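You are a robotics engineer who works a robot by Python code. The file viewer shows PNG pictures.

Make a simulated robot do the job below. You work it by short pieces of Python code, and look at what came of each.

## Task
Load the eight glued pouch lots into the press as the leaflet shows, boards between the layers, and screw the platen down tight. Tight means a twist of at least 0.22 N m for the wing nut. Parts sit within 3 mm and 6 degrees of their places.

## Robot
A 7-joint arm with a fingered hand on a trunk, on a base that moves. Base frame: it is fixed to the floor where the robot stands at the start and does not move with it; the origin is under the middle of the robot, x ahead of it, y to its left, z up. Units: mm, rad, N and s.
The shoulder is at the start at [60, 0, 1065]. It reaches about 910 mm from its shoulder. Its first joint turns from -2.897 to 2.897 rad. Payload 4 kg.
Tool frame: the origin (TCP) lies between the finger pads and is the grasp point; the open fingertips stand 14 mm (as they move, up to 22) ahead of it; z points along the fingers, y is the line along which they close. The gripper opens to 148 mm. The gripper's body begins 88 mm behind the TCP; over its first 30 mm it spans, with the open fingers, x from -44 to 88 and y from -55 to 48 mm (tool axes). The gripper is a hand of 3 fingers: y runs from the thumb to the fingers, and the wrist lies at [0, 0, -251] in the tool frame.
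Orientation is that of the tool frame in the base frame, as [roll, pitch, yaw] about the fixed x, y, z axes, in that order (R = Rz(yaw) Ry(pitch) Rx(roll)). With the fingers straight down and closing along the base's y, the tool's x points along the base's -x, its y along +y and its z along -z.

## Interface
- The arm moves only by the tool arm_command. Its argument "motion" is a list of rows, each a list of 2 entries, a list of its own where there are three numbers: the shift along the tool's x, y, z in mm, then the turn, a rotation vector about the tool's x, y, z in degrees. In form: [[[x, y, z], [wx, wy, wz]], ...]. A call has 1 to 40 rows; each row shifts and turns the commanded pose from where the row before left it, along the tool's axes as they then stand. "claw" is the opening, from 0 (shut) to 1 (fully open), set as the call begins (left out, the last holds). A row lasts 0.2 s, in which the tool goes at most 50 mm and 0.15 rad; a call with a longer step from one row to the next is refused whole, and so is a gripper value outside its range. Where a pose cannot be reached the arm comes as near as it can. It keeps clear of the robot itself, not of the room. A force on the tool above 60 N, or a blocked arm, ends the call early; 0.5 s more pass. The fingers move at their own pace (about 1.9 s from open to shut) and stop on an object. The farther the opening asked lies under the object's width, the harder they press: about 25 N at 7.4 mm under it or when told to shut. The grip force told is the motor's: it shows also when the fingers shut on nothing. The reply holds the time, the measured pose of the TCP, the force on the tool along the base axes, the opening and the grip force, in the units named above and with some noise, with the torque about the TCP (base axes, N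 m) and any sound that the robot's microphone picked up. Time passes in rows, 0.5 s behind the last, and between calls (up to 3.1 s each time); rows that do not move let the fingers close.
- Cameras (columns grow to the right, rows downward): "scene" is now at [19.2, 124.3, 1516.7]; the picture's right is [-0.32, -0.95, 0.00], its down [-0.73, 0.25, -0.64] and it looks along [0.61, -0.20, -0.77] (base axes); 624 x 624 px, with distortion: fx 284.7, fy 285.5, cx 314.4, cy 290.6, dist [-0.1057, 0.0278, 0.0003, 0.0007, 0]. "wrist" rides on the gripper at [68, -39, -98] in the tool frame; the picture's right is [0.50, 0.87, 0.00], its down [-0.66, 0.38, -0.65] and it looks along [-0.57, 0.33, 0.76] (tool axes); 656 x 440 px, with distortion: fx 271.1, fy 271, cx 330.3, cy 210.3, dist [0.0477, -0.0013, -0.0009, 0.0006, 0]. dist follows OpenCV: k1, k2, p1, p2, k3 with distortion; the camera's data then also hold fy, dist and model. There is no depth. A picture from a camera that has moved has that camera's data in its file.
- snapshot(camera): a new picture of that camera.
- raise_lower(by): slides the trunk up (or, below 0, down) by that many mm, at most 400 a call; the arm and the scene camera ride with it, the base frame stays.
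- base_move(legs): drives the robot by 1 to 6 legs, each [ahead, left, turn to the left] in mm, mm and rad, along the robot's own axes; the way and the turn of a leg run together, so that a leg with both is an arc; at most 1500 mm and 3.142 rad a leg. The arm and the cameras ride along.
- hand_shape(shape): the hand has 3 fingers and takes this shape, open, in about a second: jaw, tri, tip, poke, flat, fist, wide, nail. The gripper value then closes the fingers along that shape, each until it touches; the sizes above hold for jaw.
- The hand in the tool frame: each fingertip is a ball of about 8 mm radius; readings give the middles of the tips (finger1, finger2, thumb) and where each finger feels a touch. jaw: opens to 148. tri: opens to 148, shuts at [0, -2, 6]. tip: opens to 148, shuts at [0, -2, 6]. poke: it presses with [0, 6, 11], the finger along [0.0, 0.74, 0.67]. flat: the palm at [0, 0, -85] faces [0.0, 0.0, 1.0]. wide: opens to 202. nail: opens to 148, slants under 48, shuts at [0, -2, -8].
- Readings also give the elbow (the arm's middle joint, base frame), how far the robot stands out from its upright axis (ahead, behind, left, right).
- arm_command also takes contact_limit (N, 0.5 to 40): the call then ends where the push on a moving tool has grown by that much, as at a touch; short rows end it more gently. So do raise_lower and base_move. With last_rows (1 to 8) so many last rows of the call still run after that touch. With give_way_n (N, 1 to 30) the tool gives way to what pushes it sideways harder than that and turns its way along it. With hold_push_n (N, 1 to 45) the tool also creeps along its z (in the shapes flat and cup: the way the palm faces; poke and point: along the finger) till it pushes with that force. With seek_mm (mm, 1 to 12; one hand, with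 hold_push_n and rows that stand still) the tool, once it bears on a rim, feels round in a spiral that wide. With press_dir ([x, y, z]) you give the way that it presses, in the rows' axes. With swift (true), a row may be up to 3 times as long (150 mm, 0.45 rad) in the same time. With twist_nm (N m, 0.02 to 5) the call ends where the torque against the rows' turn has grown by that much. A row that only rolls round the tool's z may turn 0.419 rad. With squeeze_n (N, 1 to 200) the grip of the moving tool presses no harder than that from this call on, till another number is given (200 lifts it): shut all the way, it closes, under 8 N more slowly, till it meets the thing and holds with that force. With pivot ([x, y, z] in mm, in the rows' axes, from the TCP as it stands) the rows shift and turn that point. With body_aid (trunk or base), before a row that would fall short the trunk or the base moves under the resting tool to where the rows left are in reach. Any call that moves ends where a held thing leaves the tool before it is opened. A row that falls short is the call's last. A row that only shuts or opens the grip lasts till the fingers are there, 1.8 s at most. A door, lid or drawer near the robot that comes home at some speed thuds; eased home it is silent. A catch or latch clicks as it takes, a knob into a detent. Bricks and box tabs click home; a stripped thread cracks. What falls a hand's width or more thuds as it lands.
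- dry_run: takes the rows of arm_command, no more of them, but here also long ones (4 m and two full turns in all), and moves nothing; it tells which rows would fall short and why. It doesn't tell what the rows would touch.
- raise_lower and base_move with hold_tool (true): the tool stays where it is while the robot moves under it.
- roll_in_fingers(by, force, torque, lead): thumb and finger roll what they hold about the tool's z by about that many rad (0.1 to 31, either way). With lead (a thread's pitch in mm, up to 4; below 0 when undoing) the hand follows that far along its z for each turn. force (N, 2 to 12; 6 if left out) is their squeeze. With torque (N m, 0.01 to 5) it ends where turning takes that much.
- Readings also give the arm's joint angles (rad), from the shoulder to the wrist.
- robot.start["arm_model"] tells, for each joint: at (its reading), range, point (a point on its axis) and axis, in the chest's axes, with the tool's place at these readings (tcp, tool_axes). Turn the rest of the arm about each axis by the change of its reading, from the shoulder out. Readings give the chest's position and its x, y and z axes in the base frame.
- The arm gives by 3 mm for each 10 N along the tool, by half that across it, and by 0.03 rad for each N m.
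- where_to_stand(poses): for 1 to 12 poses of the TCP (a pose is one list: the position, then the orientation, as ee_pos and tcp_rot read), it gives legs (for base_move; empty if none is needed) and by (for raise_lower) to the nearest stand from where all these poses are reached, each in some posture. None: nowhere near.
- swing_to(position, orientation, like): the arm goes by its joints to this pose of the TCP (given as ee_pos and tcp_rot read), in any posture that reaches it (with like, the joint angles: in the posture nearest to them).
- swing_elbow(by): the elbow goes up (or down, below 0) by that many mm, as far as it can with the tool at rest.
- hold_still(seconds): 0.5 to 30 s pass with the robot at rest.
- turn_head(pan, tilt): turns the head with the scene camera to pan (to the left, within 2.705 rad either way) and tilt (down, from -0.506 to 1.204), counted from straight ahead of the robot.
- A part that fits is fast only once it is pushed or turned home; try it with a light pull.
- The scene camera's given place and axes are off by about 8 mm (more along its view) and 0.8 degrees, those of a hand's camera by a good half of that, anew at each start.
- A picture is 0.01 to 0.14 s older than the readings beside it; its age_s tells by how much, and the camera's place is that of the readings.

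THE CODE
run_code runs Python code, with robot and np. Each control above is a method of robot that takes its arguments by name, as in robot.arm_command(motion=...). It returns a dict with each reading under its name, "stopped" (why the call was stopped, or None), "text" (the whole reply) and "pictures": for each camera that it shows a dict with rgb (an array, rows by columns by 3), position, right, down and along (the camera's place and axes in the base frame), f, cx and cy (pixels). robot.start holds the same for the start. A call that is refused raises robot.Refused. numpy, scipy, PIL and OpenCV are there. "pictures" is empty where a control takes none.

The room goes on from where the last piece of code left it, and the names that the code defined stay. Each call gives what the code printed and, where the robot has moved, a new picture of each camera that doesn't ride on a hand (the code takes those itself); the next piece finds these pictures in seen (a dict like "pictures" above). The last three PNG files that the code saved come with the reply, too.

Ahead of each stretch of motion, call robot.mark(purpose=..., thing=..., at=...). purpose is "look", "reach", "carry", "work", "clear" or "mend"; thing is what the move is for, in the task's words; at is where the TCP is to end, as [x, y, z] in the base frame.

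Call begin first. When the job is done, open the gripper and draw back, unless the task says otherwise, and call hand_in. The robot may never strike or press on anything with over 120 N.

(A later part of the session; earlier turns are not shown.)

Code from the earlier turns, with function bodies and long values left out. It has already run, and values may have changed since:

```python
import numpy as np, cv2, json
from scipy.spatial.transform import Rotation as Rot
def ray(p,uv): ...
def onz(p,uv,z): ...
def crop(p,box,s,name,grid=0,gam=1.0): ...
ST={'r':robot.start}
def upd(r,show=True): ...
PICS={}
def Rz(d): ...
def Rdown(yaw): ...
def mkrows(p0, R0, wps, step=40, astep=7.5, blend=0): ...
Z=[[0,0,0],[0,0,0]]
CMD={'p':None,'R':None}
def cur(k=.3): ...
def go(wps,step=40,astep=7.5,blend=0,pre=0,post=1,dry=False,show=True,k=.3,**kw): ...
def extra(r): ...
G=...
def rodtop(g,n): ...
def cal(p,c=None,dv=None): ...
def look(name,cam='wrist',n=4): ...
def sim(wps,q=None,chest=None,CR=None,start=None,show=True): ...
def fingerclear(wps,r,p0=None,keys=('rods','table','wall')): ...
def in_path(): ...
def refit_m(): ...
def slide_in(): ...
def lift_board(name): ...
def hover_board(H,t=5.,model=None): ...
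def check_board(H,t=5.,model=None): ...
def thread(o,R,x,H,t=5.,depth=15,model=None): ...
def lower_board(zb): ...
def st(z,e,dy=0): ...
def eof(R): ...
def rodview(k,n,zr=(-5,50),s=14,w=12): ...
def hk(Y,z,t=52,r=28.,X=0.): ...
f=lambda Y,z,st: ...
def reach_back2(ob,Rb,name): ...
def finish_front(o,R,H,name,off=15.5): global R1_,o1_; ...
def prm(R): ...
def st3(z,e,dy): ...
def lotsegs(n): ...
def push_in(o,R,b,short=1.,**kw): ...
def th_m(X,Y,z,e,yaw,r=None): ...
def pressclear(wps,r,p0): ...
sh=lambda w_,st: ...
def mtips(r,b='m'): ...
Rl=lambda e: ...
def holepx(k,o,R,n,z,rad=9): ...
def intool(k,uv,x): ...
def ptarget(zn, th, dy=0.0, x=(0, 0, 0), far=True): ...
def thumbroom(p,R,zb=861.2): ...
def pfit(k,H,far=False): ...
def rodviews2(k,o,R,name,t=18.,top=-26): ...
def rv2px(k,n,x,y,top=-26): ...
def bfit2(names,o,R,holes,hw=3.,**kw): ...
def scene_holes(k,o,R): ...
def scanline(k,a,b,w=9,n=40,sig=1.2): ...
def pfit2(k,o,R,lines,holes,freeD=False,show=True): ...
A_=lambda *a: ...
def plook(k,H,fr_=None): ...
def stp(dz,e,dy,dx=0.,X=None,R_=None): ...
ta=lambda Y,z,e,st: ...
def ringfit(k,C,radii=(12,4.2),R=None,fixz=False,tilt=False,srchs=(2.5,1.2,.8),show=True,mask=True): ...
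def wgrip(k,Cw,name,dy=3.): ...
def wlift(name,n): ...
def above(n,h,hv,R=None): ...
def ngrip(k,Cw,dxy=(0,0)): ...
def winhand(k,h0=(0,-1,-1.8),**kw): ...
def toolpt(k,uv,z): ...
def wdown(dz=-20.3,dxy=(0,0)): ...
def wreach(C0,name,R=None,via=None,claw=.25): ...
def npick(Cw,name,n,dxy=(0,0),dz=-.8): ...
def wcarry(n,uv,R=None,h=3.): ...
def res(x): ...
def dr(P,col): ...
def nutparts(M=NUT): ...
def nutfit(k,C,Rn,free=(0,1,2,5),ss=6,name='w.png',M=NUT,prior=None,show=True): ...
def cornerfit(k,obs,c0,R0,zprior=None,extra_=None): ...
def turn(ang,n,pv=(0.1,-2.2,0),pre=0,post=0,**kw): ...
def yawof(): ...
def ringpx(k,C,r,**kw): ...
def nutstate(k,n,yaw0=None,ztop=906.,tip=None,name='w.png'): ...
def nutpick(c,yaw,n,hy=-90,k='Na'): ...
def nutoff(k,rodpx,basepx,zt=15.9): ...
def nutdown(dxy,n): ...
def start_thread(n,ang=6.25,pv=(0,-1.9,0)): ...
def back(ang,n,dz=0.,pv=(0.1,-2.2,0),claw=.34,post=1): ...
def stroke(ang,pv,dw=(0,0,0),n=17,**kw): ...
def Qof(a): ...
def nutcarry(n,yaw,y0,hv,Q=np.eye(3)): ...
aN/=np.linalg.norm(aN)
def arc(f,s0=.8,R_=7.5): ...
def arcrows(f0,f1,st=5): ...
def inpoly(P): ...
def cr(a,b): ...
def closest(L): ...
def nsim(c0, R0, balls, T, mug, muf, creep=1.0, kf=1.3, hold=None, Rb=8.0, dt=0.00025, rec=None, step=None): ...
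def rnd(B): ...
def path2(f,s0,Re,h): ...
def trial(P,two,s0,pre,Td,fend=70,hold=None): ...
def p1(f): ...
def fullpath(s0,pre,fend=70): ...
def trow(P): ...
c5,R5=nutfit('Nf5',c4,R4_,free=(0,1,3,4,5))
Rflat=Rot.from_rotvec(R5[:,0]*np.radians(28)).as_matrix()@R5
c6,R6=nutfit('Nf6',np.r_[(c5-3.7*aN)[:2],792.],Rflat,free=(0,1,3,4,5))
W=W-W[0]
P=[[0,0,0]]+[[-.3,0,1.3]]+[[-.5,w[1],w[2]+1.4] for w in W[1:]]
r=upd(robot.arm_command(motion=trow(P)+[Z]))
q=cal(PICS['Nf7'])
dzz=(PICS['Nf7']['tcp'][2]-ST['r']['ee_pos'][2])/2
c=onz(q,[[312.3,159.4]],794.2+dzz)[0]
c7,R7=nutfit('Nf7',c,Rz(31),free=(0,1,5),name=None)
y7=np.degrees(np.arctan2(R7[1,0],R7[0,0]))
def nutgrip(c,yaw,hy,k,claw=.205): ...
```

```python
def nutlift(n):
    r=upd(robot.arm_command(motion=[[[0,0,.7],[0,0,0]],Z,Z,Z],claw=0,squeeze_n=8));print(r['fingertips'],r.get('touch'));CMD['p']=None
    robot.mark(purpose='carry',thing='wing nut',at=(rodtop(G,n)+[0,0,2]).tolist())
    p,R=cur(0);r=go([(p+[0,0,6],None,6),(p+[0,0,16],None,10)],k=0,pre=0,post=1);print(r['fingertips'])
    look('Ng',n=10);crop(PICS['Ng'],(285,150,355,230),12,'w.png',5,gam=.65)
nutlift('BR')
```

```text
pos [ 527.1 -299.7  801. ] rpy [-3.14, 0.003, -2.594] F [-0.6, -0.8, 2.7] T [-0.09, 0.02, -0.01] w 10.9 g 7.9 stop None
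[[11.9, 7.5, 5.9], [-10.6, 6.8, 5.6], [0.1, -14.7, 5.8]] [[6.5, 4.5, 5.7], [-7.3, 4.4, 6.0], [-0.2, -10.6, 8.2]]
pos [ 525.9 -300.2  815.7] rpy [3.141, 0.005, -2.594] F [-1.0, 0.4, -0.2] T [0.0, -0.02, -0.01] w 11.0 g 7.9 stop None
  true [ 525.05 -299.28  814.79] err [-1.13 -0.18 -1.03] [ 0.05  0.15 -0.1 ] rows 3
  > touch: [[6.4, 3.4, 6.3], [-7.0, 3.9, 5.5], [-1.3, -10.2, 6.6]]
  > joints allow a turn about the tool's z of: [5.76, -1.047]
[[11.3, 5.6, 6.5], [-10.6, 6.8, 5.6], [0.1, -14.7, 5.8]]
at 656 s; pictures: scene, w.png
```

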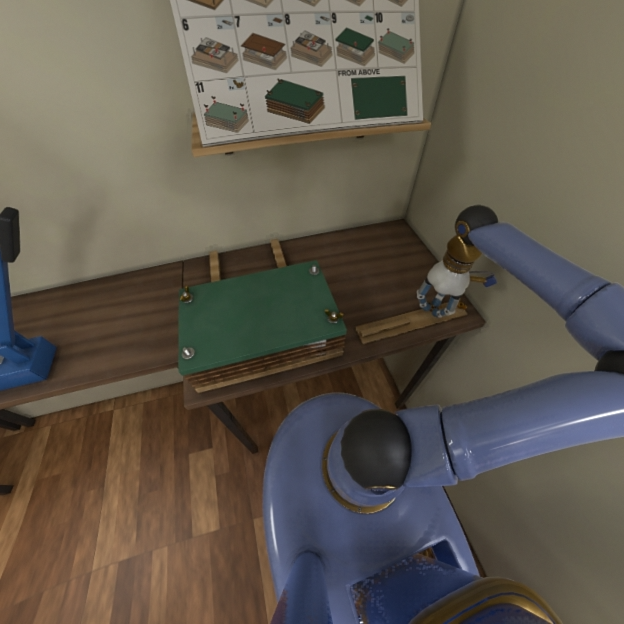

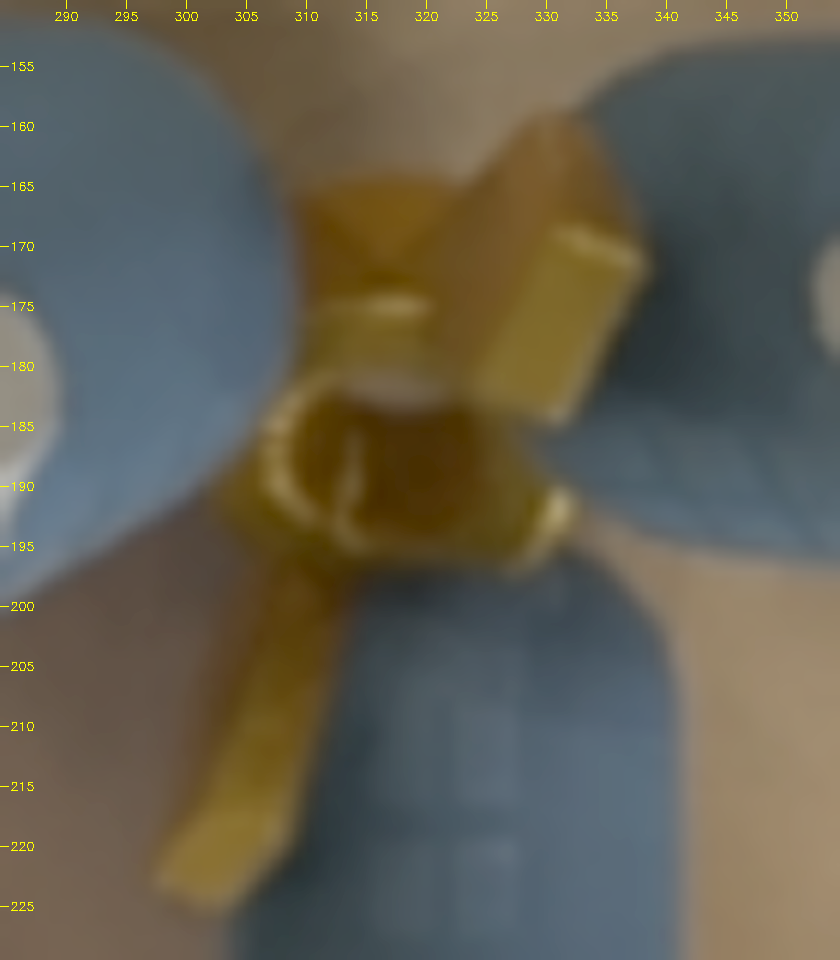

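```python
p,R=PICS['Ng']['tcp'],PICS['Ng']['R'];R0=R@np.diag([1,-1,-1.])
ob=[('A',1,1,(323.7,182)),('A',1,-1,(331,185)),('B',1,1,(331,168.2)),('B',1,-1,(338.7,171.3)),('C',1,1,(329.5,158.7)),('A',-1,1,(302,216.5)),('A',-1,-1,(308.8,219.5)),('B',-1,1,(297,222.7)),('B',-1,-1,(303.3,226)),('base',0,0,(318,163.8)),('h',0,0,(316.5,187.7))]
cornerfit('Ng',ob,p+R@[0,-1,5],R0);cn,Rnn=cornerfit('Ng',ob,p+R@[0,-1,5],R0,zprior=2)
print(R.T@(cn-10*Rnn[:,2]-p),np.degrees(np.arccos(Rnn[2,2])))
```

```text
Ng nut [ 527.33 -299.8   808.69] yaw -146.7 axis [0.02 0.01 1.  ] in tool [-1.66 -1.64  6.1 ] axis t [-0.02  0.01 -1.  ] res 1.07
Ng nut [ 526.87 -300.42  809.68] yaw -146.5 axis [0.03 0.02 1.  ] in tool [-0.95 -1.94  5.1 ] axis t [-0.03  0.01 -1.  ] res 1.15
[-0.62 -1.98 15.1 ] 1.723087169662739
at 656 s; pictures: none, as the robot has not moved
```

```python
hv=np.array([-.6,-2.,15.1]);P=rodtop(G,'BR')+[0,0,19]
q=sim([(np.array([530,-240,915.]),Rdown(130)),(np.array([566,-150,952.]),Rdown(145)),(P,Rdown(170))])
sim([(P-[0,0,19],Rdown(170-a)) for a in(0,120,240,360,240,120,-5,120,240,365,240,120,0)],q=q)
```

```text
[ 530. -240.  915.] clear 70 rwall err 0.0 q [-1.21 -0.93 -1.22  1.94 -0.85  1.61 -2.13] elbow [ 207. -257. 1127.]
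[ 566. -150.  952.] clear 113 ledge err 0.0 q [-1.39 -0.85 -1.13  1.92 -0.75  1.65 -2.16] elbow [ 259. -244. 1150.]
[663. -31. 930.] clear 21 ledge err 0.3 q [-1.96 -0.82 -1.37  1.76 -0.8   1.59 -2.3 ] elbow [ 393. -210. 1151.]
[663. -31. 911.] clear 22 ledge err 0.2 q [-1.96 -0.84 -1.39  1.81 -0.82  1.54 -2.29] elbow [ 395. -214. 1146.]
[663. -31. 911.] clear 22 ledge err 0.1 q [-1.98 -0.37 -1.8   1.81 -0.38  1.27 -0.59] elbow [ 353. -105. 1226.]
[663. -31. 911.] clear 22 ledge err 0.0 q [-2.27 -0.2  -2.24  1.81 -0.17  1.21  1.3 ] elbow [ 348.  -50. 1241.]
[663. -31. 911.] clear 22 ledge err 90.7 q [-2.43 -0.11 -2.46  1.85 -0.    1.17  2.99] elbow [ 334.  -26. 1247.]
[663. -31. 911.] clear 22 ledge err 76.5 q [-2.26 -0.2  -2.23  1.81 -0.17  1.21  1.3 ] elbow [ 348.  -50. 1241.]
[663. -31. 911.] clear 22 ledge err 0.0 q [-1.97 -0.38 -1.8   1.81 -0.39  1.27 -0.59] elbow [ 353. -107. 1226.]
[663. -31. 911.] clear 22 ledge err 0.1 q [-1.96 -0.87 -1.37  1.81 -0.84  1.56 -2.35] elbow [ 398. -218. 1140.]
[663. -31. 911.] clear 22 ledge err 0.1 q [-1.97 -0.38 -1.79  1.81 -0.39  1.27 -0.59] elbow [ 353. -107. 1226.]
[663. -31. 911.] clear 22 ledge err 0.1 q [-2.26 -0.2  -2.23  1.81 -0.17  1.21  1.3 ] elbow [ 348.  -50. 1241.]
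[663. -31. 911.] clear 22 ledge err 118.1 q [-2.42 -0.09 -2.46  1.89  0.04  1.13  2.98] elbow [ 327.  -19. 1249.]
[663. -31. 911.] clear 22 ledge err 104.2 q [-2.26 -0.2  -2.22  1.81 -0.17  1.21  1.3 ] elbow [ 348.  -51. 1241.]
[663. -31. 911.] clear 22 ledge err 0.0 q [-1.97 -0.38 -1.79  1.81 -0.39  1.27 -0.58] elbow [ 354. -108. 1225.]
[663. -31. 911.] clear 22 ledge err 0.1 q [-1.96 -0.85 -1.38  1.81 -0.83  1.55 -2.28] elbow [ 396. -216. 1143.]
at 656 s; pictures: none, as the robot has not moved
```

```python
nutcarry('BR',200,121.4,hv)
if ST['r']['stopped']: CMD['p']=None
```

```text
[ 526. -296.  846.] clear 65 rwall err 0.0 q [-1.2  -1.01 -1.41  1.94 -0.99  1.5  -2.09] elbow [ 201. -276. 1099.]
[ 530. -239.  915.] clear 72 rwall err 0.2 q [-1.23 -0.98 -1.19  1.94 -0.88  1.65 -2.33] elbow [ 209. -266. 1116.]
[ 567. -150.  952.] clear 113 ledge err 0.2 q [-1.45 -0.93 -1.09  1.92 -0.8   1.72 -2.5 ] elbow [ 269. -261. 1131.]
[ 607. -100.  950.] clear 74 ledge err 0.2 q [-1.67 -0.92 -1.15  1.86 -0.82  1.71 -2.63] elbow [ 328. -253. 1132.]
[648. -49. 948.] clear 35 ledge err 0.2 q [-1.91 -0.92 -1.23  1.77 -0.86  1.71 -2.78] elbow [ 389. -234. 1129.]
[662. -32. 939.] clear 22 ledge err 0.2 q [-1.99 -0.92 -1.28  1.75 -0.87  1.69 -2.76] elbow [ 406. -224. 1129.]
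[662. -32. 931.] clear 23 ledge err 0.1 q [-1.98 -0.93 -1.29  1.77 -0.88  1.67 -2.75] elbow [ 406. -226. 1126.]
17
pos [662.7 -30.8 928.4] rpy [3.137, -0.001, -1.222] F [0.1, -0.3, -0.5] T [0.0, 0.03, 0.02] w 9.9 g 5.5 stop None
  > mean force: [0.36, 0.08, -0.33]
  > touch: [[8.0, 3.2, 5.9], [-6.4, 3.3, 6.2], [0.6, -10.0, 6.3]]
  > joints allow a turn about the tool's z of: [6.283, -0.349]
[[11.3, 5.6, 6.5], [-11.3, 6.4, 6.3], [0.0, -15.1, 7.8]] [ 0.83  1.92 -2.97]
at 660 s; pictures: scene, w.png
```

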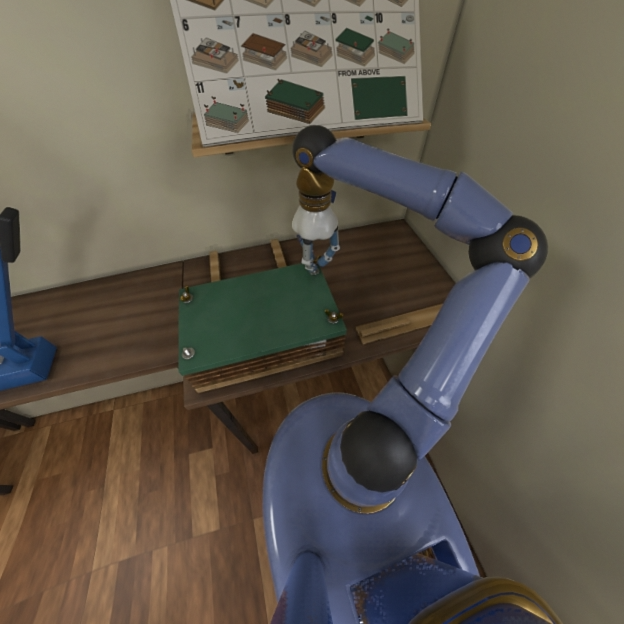

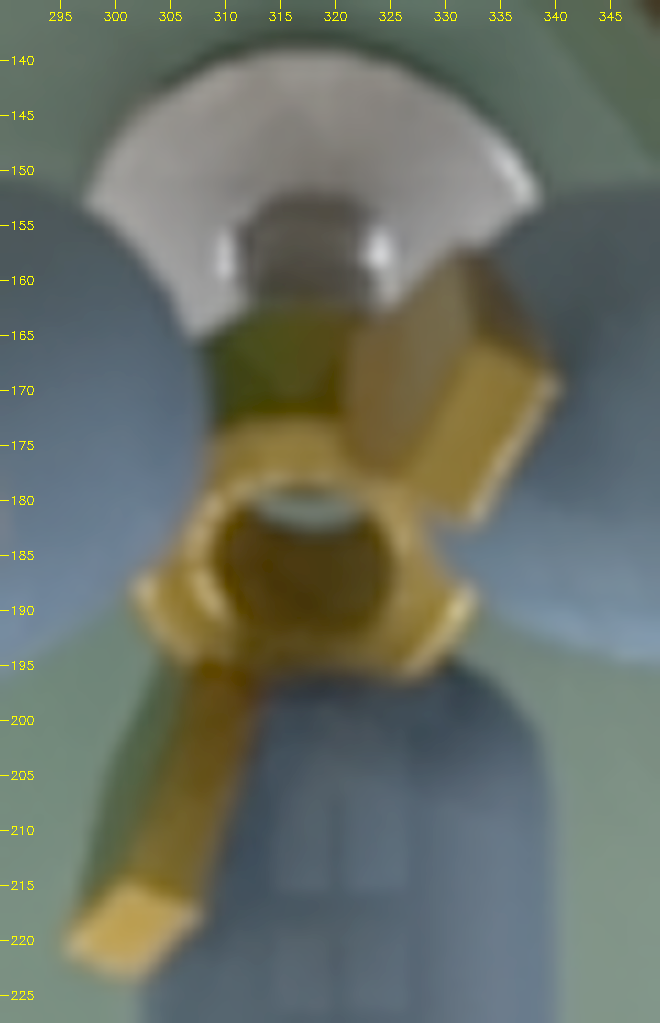

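```python
d,b=nutoff('Nb',(317.6,158.2),(317.6,175.6),zt=16.)
```

```text
rod [663.73 -27.8  893.5 ] base in tool [-1.09 -1.78 16.  ] offset [0.04 0.65] gap 0.8938553363475421 tip px [[316.68 175.27]]
at 660 s; pictures: none, as the robot has not moved
```

```python
nutdown((0,.6),'BR')
```

```text
pos [662.1 -31.8 914.4] rpy [3.137, -0.001, -1.222] F [-1.2, 1.3, 0.4] T [0.05, -0.02, 0.0] w 11.0 g 7.1 stop stopped in row 8: the force on the tool changed by as much as was asked; the commanded pose now lies on the row's line, as far along as the tool got
  true [661.89 -29.7  913.48] err [ 0.26  1.66 -1.7 ] [-0.1   0.35 -0.08] rows 8
  > touch: [[7.2, 3.2, 5.6], [-6.8, 3.2, 6.1], [0.4, -9.3, 6.5]]
  > joints allow a turn about the tool's z of: [6.283, -0.349]
  > stopped in row 8: the force on the tool changed by as much as was asked; the commanded pose now lies on the row's line, as far along as the tool got
[[10.8, 7.6, 6.6], [-11.3, 6.4, 6.3], [-0.3, -15.2, 6.5]]
at 662 s; pictures: scene, w.png
```

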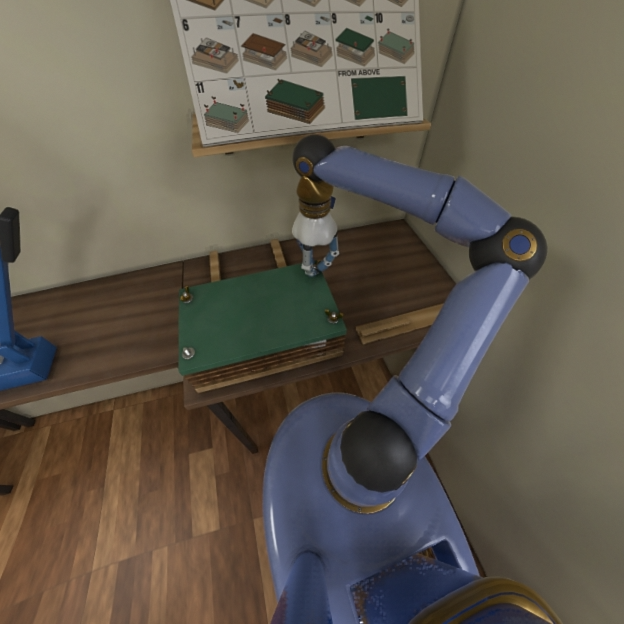

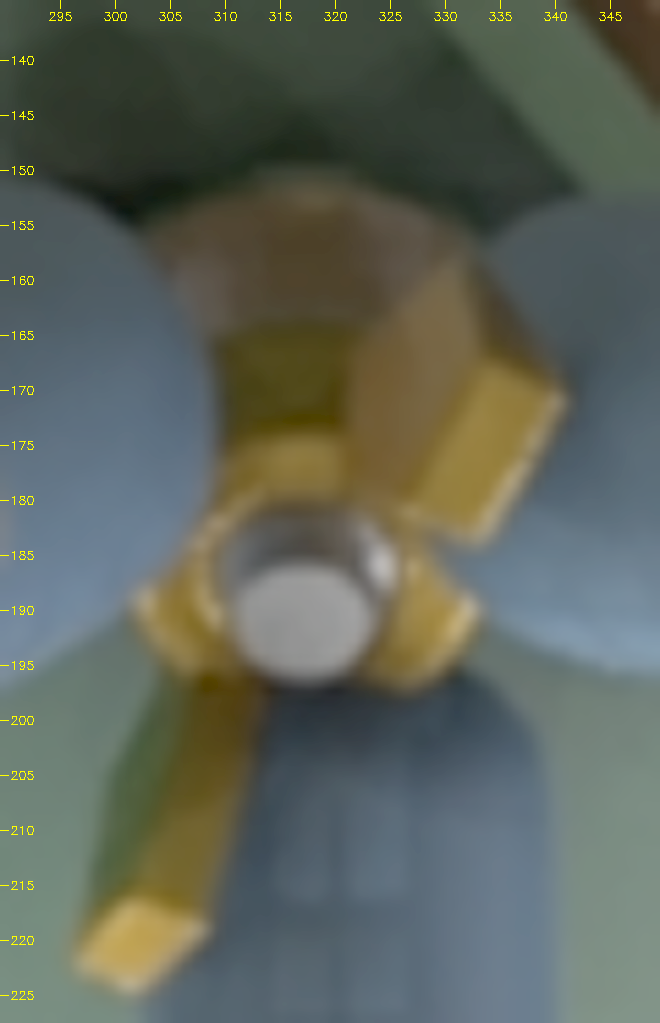

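```python
r=start_thread('BR',pv=(-.6,-1.9,0))
```

```text
pos [662.4 -30.8 911.3] rpy [3.136, -0.002, -1.192] F [-0.7, -2.8, 1.5] T [-0.03, -0.01, 0.04] w 10.5 g 8.5 stop None
  > touch: [[5.9, 2.8, 6.0], [-9.5, 2.6, 6.0], [-1.1, -9.3, 6.3]]
  > joints allow a turn about the tool's z of: [0.175, -6.283]
  tips [[10.1, 6.0, 6.1], [-10.9, 6.8, 6.7], [-0.3, -15.2, 6.5]] q [-2.316, -0.194, -2.293, 1.803, -0.157, 1.22, 2.829] yaw -160.0 -> -158.3
pos [663.8 -31.  913.5] rpy [3.136, 0.001, -1.196] F [-0.7, -1.3, -4.3] T [-0.02, -0.03, 0.08] w 10.9 g 8.2 stop None
  > mean force: [0.11, -2.63, -3.66]
  > touch: [[5.1, 4.0, 6.4], [-8.8, 2.8, 6.1], [-0.9, -9.4, 5.4]]
  > joints allow a turn about the tool's z of: [0.175, -6.283]
[[11.1, 7.1, 5.6], [-10.9, 6.8, 6.7], [-0.4, -13.9, 5.7]]
at 667 s; pictures: scene, w.png
```

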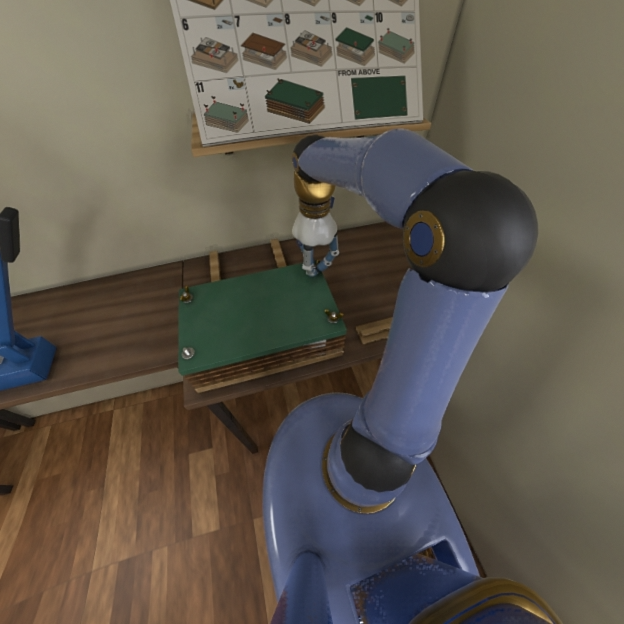

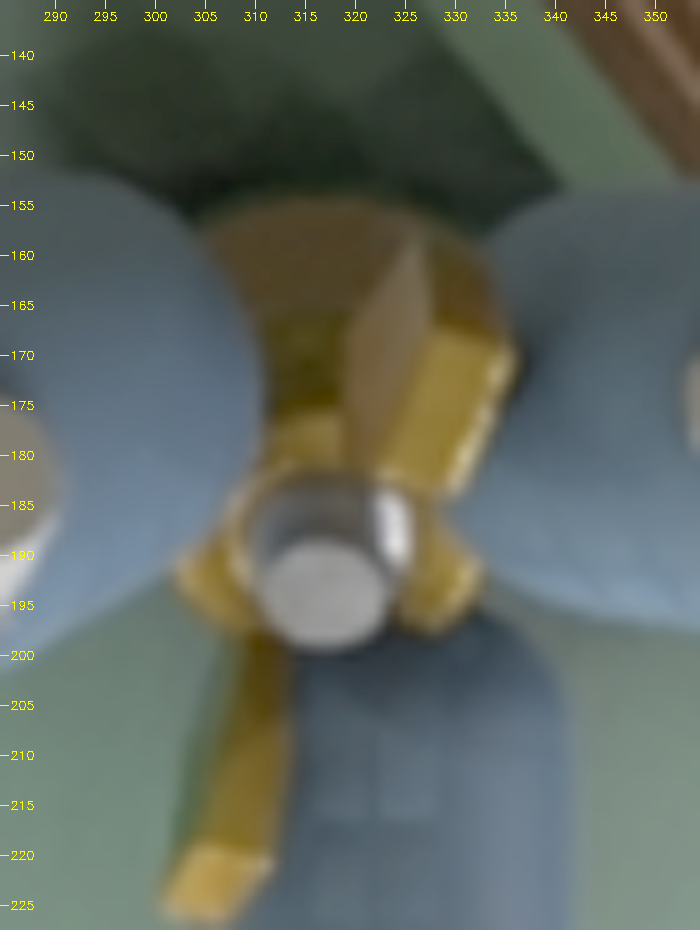

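```python
PV=(-.6,-1.8,0)
r=back(np.radians(370),16,dz=3.2,pv=PV)
look('Nh2',n=10);c,y=nutstate('Nh2','BR',ztop=906.7,name=None);crop(PICS['Nh2'],(275,135,365,230),10,'w.png',5,gam=.6);print(PICS['Nh2']['tcp'])
```

```text
pos [662.7 -31.  912.3] rpy [3.134, 0.002, -1.015] F [0.5, 0.7, -0.1] T [0.0, 0.02, -0.01] w 50.3 g 0.1 stop None
  > joints allow a turn about the tool's z of: [6.283, -0.175]
  q [-2.061, -1.133, -1.197, 1.803, -1.04, 1.803, -2.829] yaw -148.2
Nh2 nut at [662.04 -29.03 906.7 ] yaw 121.9 rel to tool x -0.0 in tool [-1.83 -1.    4.25]
[662.19 -31.11 910.95]
at 671 s; pictures: scene, w.png
```

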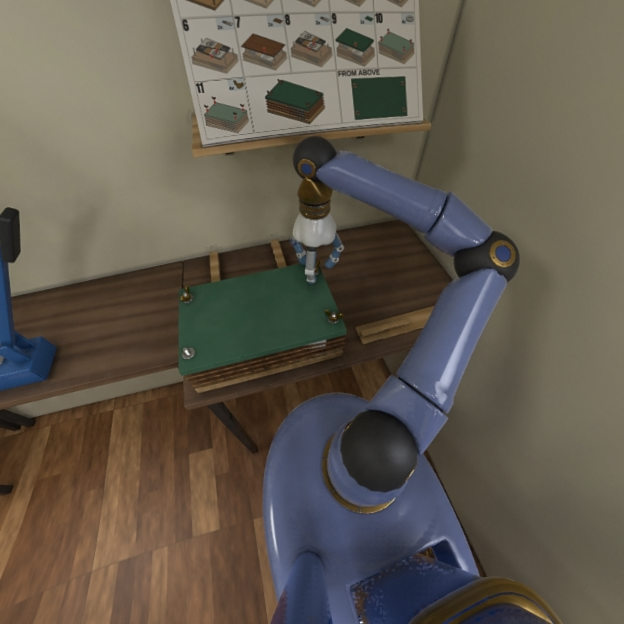

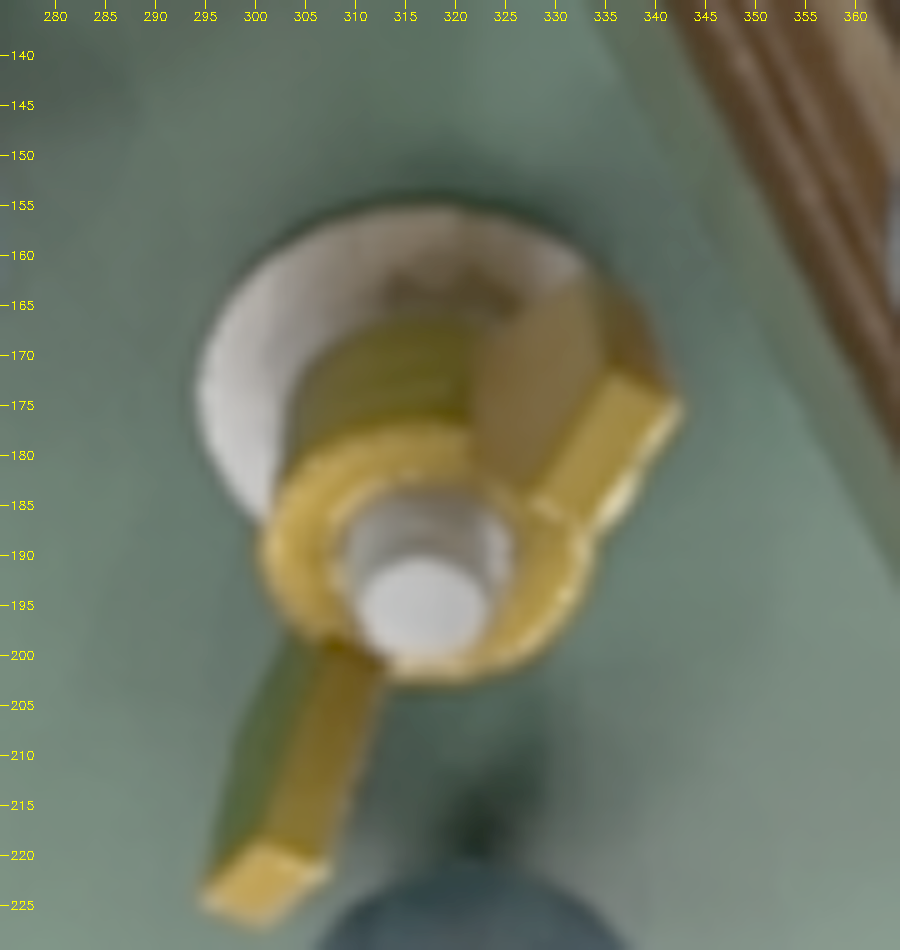

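```python
print(toolpt('Nh2',(316.8,195.4),.4))
r=stroke(371,PV,dw=(-.8,.6,0),squeeze_n=8,twist_nm=.1)
```

```text
[-1.84 -1.24  0.4 ]
pos [661.  -31.2 909.5] rpy [3.139, -0.003, -1.217] F [-0.5, -4.7, -0.2] T [-0.05, 0.01, 0.06] w 13.1 g 7.6 stop None
  > mean force: [-0.56, -4.56, -0.33]
  > touch: [[4.9, 2.7, 6.4], [-9.4, 2.8, 5.3], [-1.7, -10.8, 4.7]]
  > joints allow a turn about the tool's z of: [0.175, -6.283]
  tips [[9.6, 5.5, 6.0], [-9.4, 6.4, 4.8], [0.3, -15.7, 4.8]] q [-2.244, -0.201, -2.211, 1.817, -0.175, 1.211, 2.871] yaw -148.2 -> -159.7
[660.72 -30.28 910.2 ]
at 677 s; pictures: scene, w.png
```

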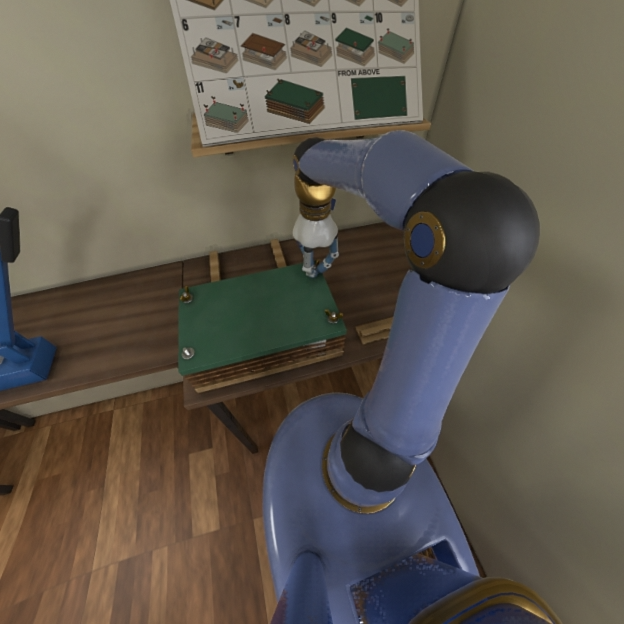

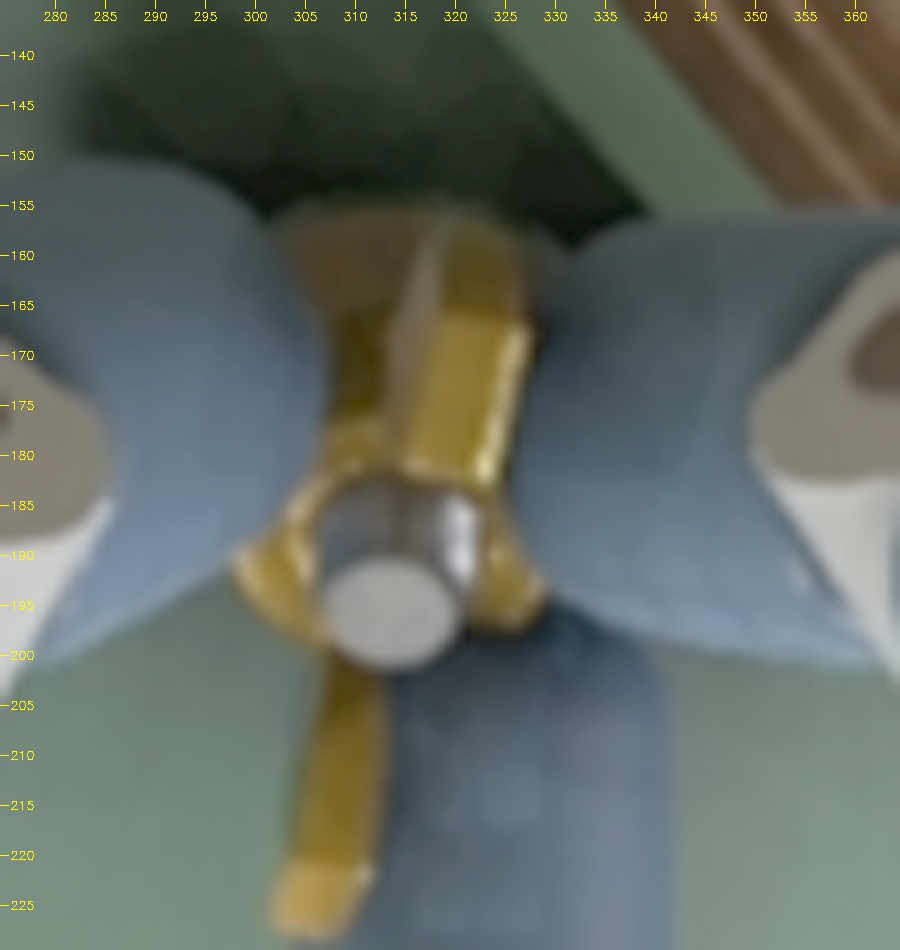

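```python
r=back(np.radians(317),14,dz=.3,pv=PV)
look('Nh2',n=10);c,y=nutstate('Nh2','BR',ztop=905.5,name=None);crop(PICS['Nh2'],(275,135,365,230),10,'w.png',5,gam=.6);print(PICS['Nh2']['tcp'])
```

```text
pos [660.8 -29.1 909.4] rpy [3.135, 0.0, -1.954] F [-0.3, -0.7, 0.1] T [0.0, -0.01, -0.03] w 50.3 g 0.0 stop None
  > joints allow a turn about the tool's z of: [5.585, -1.222]
  q [-2.018, -1.033, -1.262, 1.815, -0.963, 1.702, -1.941] yaw 158.0
Nh2 nut at [664.99 -28.02 905.5 ] yaw 120.1 rel to tool x 52.1 in tool [-1.23 -3.66  2.97]
[661.15 -27.8  908.49]
at 683 s; pictures: scene, w.png
```

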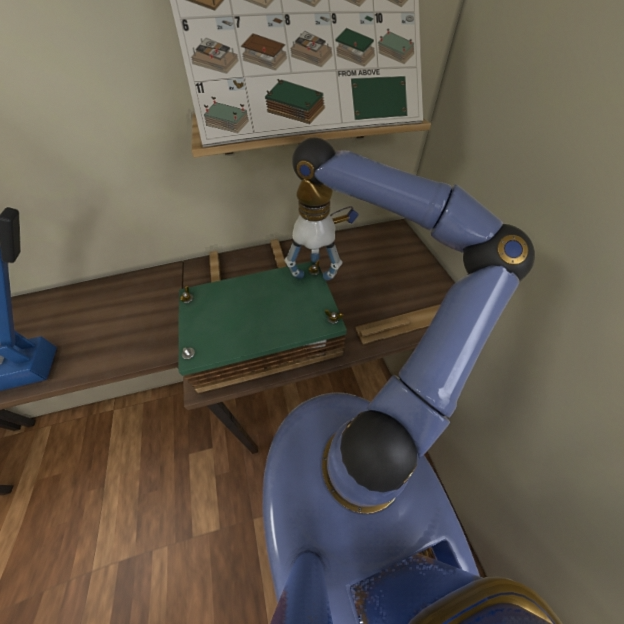

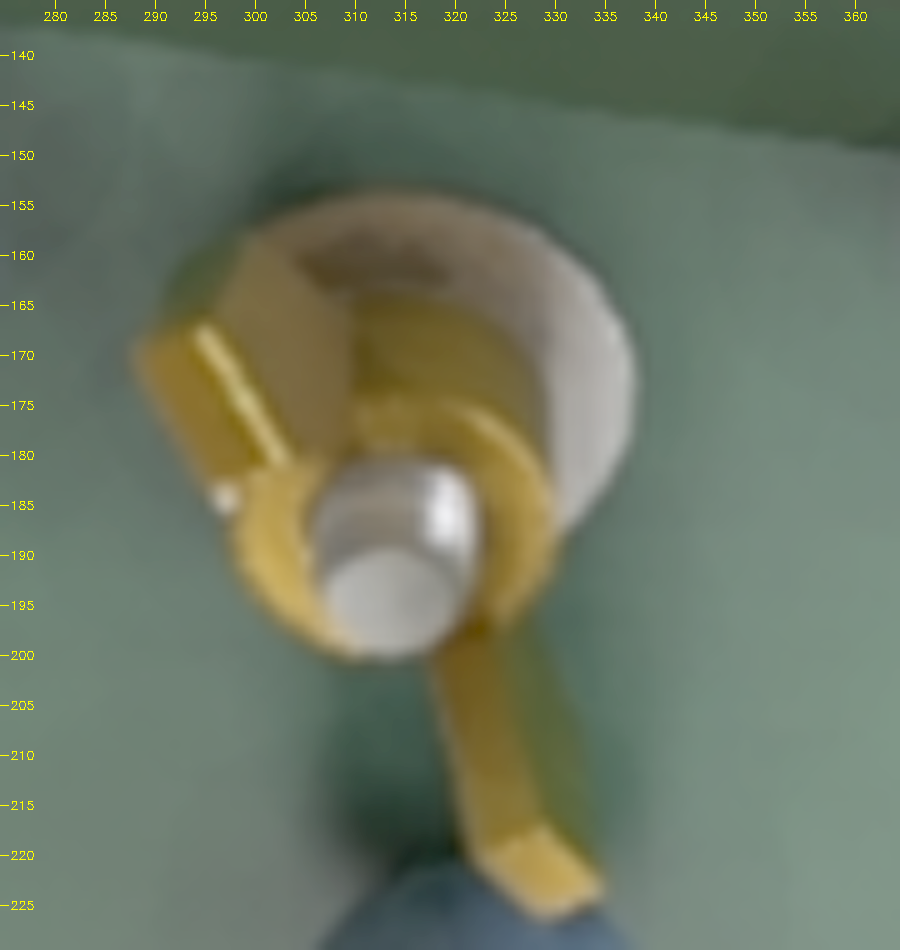

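```python
def align(k,tippx,rel,want=(.4,.3),ztcp=909.8,relwant=61):
    p,R=PICS[k]['tcp'],PICS[k]['R'];z=(p[2]+ST['r']['ee_pos'][2])/2;t=toolpt(k,tippx,z-911.2);a=relwant-rel
    sh=t[:2]-(Rz(a)@[want[0],want[1],0])[:2];row=[[float(sh[0]),float(sh[1]),float(z-ztcp)],[0,0,float(a)]];print('rod in tool',t,'row',row)
    n=int(np.ceil(abs(a)/8.4)) or 1;rows=mkrows(np.zeros(3),np.eye(3),[(np.array(row[0]),Rz(a))],40,8.4)
    r=upd(robot.arm_command(motion=rows));CMD['p']=None;extra(r)
align('Nh2',(313.5,194.7),52.1)
PV=(.4,.3,0);r=stroke(309,PV,n=14,squeeze_n=8,twist_nm=.08)
```

```text
rod in tool [-0.35 -3.65 -2.25] row [[-0.6972054620852463, -4.012105931394623, -0.8545697064055275], [0, 0, 8.899999999999999]]
pos [666.4 -28.4 911. ] rpy [3.133, -0.003, -2.114] F [-0.1, -0.1, 0.1] T [0.0, 0.01, -0.02] w 50.3 g 0.1 stop None
  > joints allow a turn about the tool's z of: [5.585, -1.396]
pos [664.8 -26.5 910.9] rpy [3.14, 0.002, -1.218] F [-1.9, 7.1, -0.2] T [0.09, 0.02, 0.04] w 7.6 g 7.4 stop None
  > mean force: [-2.66, 6.97, -0.31]
  > touch: [[9.9, 4.0, 5.7], [-3.7, 4.8, 5.8], [2.8, -8.1, 5.9]]
  > joints allow a turn about the tool's z of: [0.175, -6.283]
  tips [[14.1, 7.6, 5.9], [-9.8, 5.4, 5.8], [0.2, -10.3, 6.0]] q [-2.264, -0.213, -2.218, 1.805, -0.18, 1.216, 2.889] yaw 148.9 -> -159.8
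[662.71 -26.95 910.22]
at 688 s; pictures: scene, w.png
```

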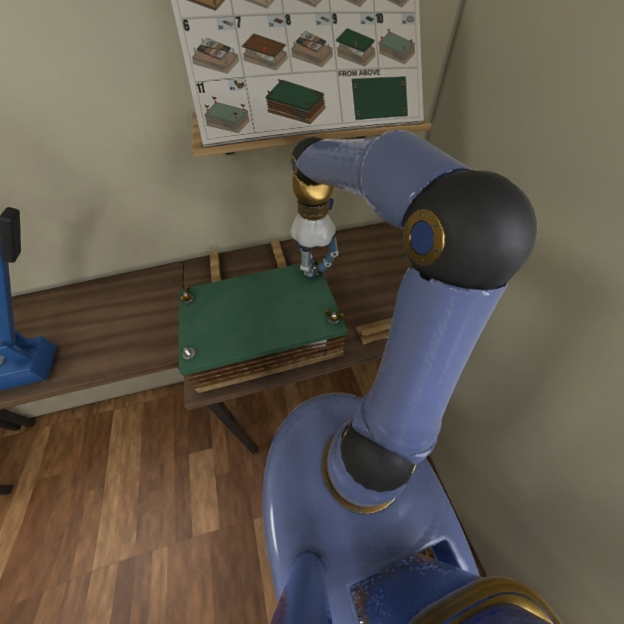

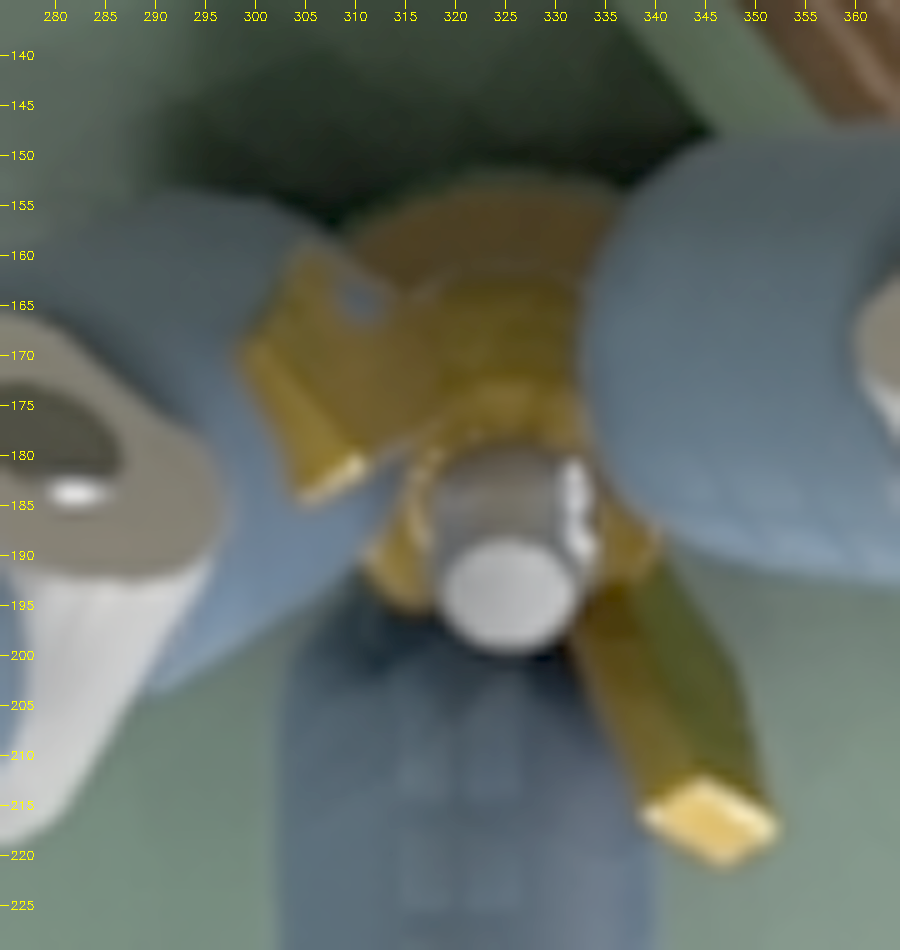

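```python
N4=np.array([519.2,-390.3,794.2]);Rg=Rdown(-87);T=N4+[0,0,6.5]+Rg@[0,1.5,0]
p,R=cur(0)
wps=[(p+[0,0,14],None,14),(p+[-5,-5,31],None,18),(np.array([580,-190,935.]),Rdown(235)),(np.array([526,-345,895.]),Rdown(265)),(T+[0,3,60],Rg),(T+[0,0,23],None,20)]
sim(wps);print(fingerclear(wps[2:],23,keys=('rwall',),p0=(wps[1][0],R)))
q=cal(PICS['Nf1']);crop(PICS['Nf1'],(370,140,430,190),14,'w.png',5,gam=.7)
# wall line as seen by the wrist camera
print(onz(q,[[440,177],[540,88],[640,5]],780.5))
```

```text
[663. -27. 924.] clear 21 ledge err 0.0 q [-2.25 -0.19 -2.21  1.78 -0.16  1.25  2.87] elbow [ 346.  -47. 1242.]
[658. -32. 941.] clear 23 ledge err 0.2 q [-2.22 -0.16 -2.21  1.75 -0.13  1.3   2.83] elbow [ 337.  -40. 1245.]
[ 580. -190.  935.] clear 31 ledge err 0.3 q [-1.85 -0.04 -2.38  1.86 -0.03  1.25  1.66] elbow [ 304.  -30. 1251.]
[ 526. -345.  895.] clear 66 rwall err 0.3 q [-1.66 -0.3  -2.47  1.71 -0.2   1.2   0.9 ] elbow [ 303. -123. 1229.]
[ 519. -389.  861.] clear 22 rwall err 0.3 q [-1.65 -0.44 -2.49  1.64 -0.28  1.16  0.75] elbow [ 304. -165. 1209.]
[ 519. -392.  824.] clear 19 rwall err 0.2 q [-1.66 -0.49 -2.51  1.69 -0.32  1.07  0.77] elbow [ 307. -179. 1200.]
[(210, 'rwall'), (71, 'rwall'), (28, 'rwall'), (25, 'rwall')]
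[[ 533.96 -436.55  780.5 ]
 [ 614.45 -435.81  780.5 ]
 [ 663.63 -437.9   780.5 ]]
at 688 s; pictures: w.png
```

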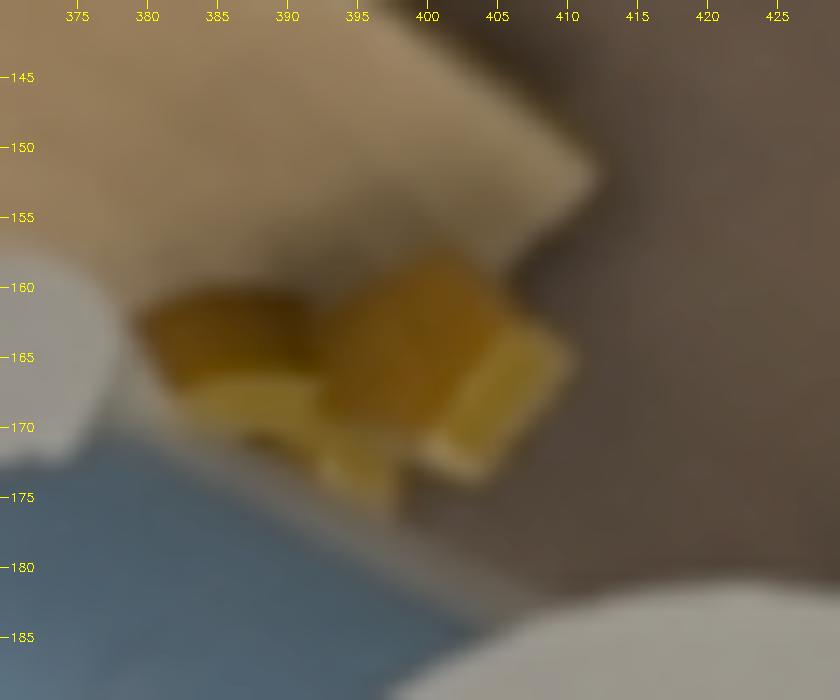

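```python
look('Sx',cam='scene',n=6);q=cal(PICS['Sf'])
crop(PICS['Sf'],(360,0,624,624),1.6,'s.png',20,gam=.7)
crop(PICS['Wn1'],(120,180,400,400),3.4,'w.png',20,gam=.7)
crop(PICS['Ww'],(280,200,440,380),5,'w2.png',20,gam=.7)
```

```text
at 688 s; pictures: s.png, w.png, w2.png
```

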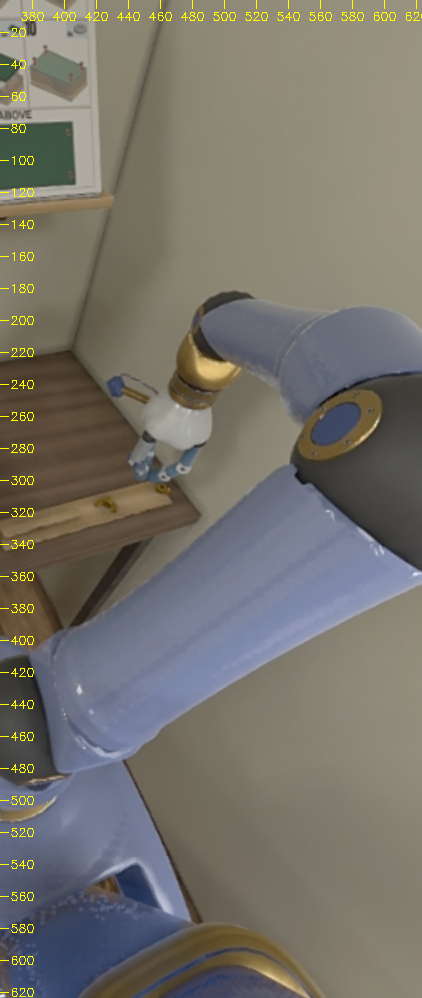

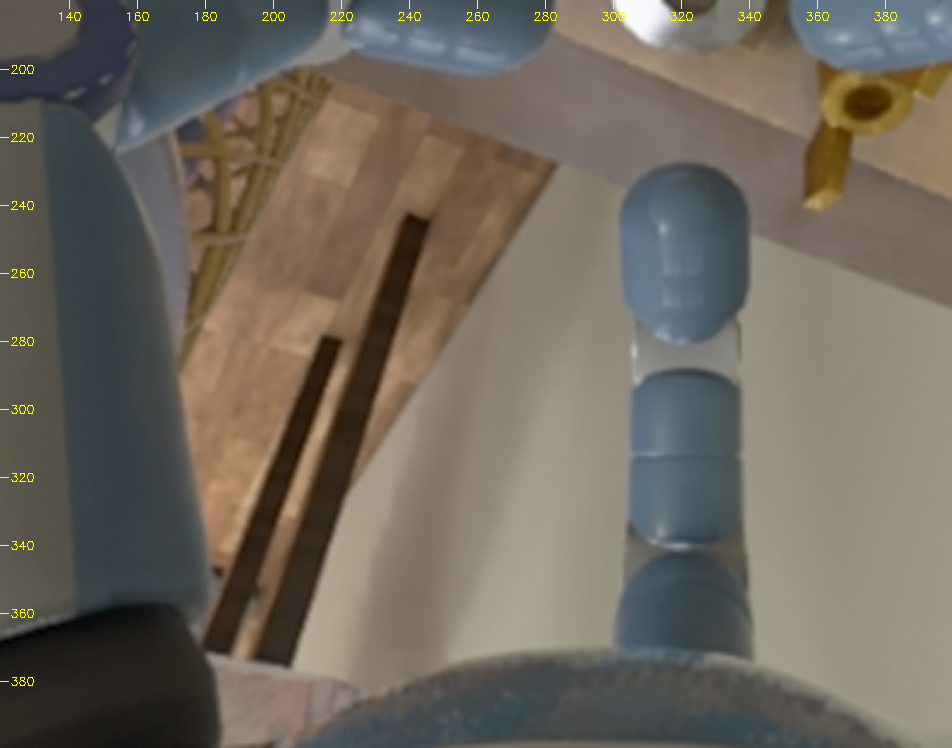

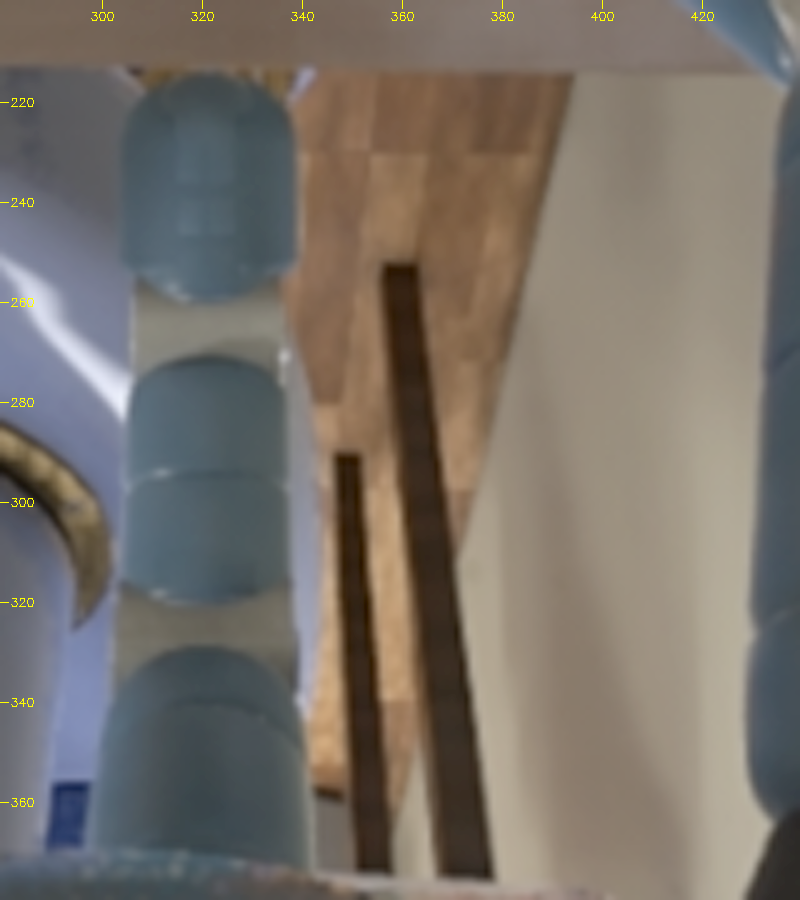

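```python
print('Wn1',onz(cal(PICS['Wn1']),[[283,228],[255,274],[228,314]],0))
print('Ww',onz(cal(PICS['Ww']),[[394.5,214],[383,262],[372,308]],0))
q=cal(PICS['Sf']);print('scene floor',onz(q,[[437,475],[462,527],[487,577]],0))
print('table edge',onz(q,[[405,219],[445,272],[485,323]],780.5))
# corner line: intersect with back wall x~930
for uv in[(461,5),(433,105),(405,215)]:
    d=ray(q,[uv])[0];t=(918-q['position'][0])/d[0];print(q['position']+d*t)
```

```text
Wn1 [[ -316.9   -406.19     0.  ]
 [ -729.25  -398.07     0.  ]
 [-1234.62  -373.4      0.  ]]
Ww [[ -237.4   -412.      -0.  ]
 [ -591.17  -400.11     0.  ]
 [-1075.04  -382.7      0.  ]]
scene floor [[ 179.33 -421.71    0.  ]
 [ -13.13 -417.23    0.  ]
 [-164.88 -415.92    0.  ]]
table edge [[ 903.07 -448.76  780.5 ]
 [ 638.82 -430.74  780.5 ]
 [ 450.98 -425.61  780.5 ]]
[ 918.   -454.63 1344.43]
[ 918.   -450.85 1143.44]
[ 918.   -456.21  785.74]
at 688 s; pictures: none, as the robot has not moved
```

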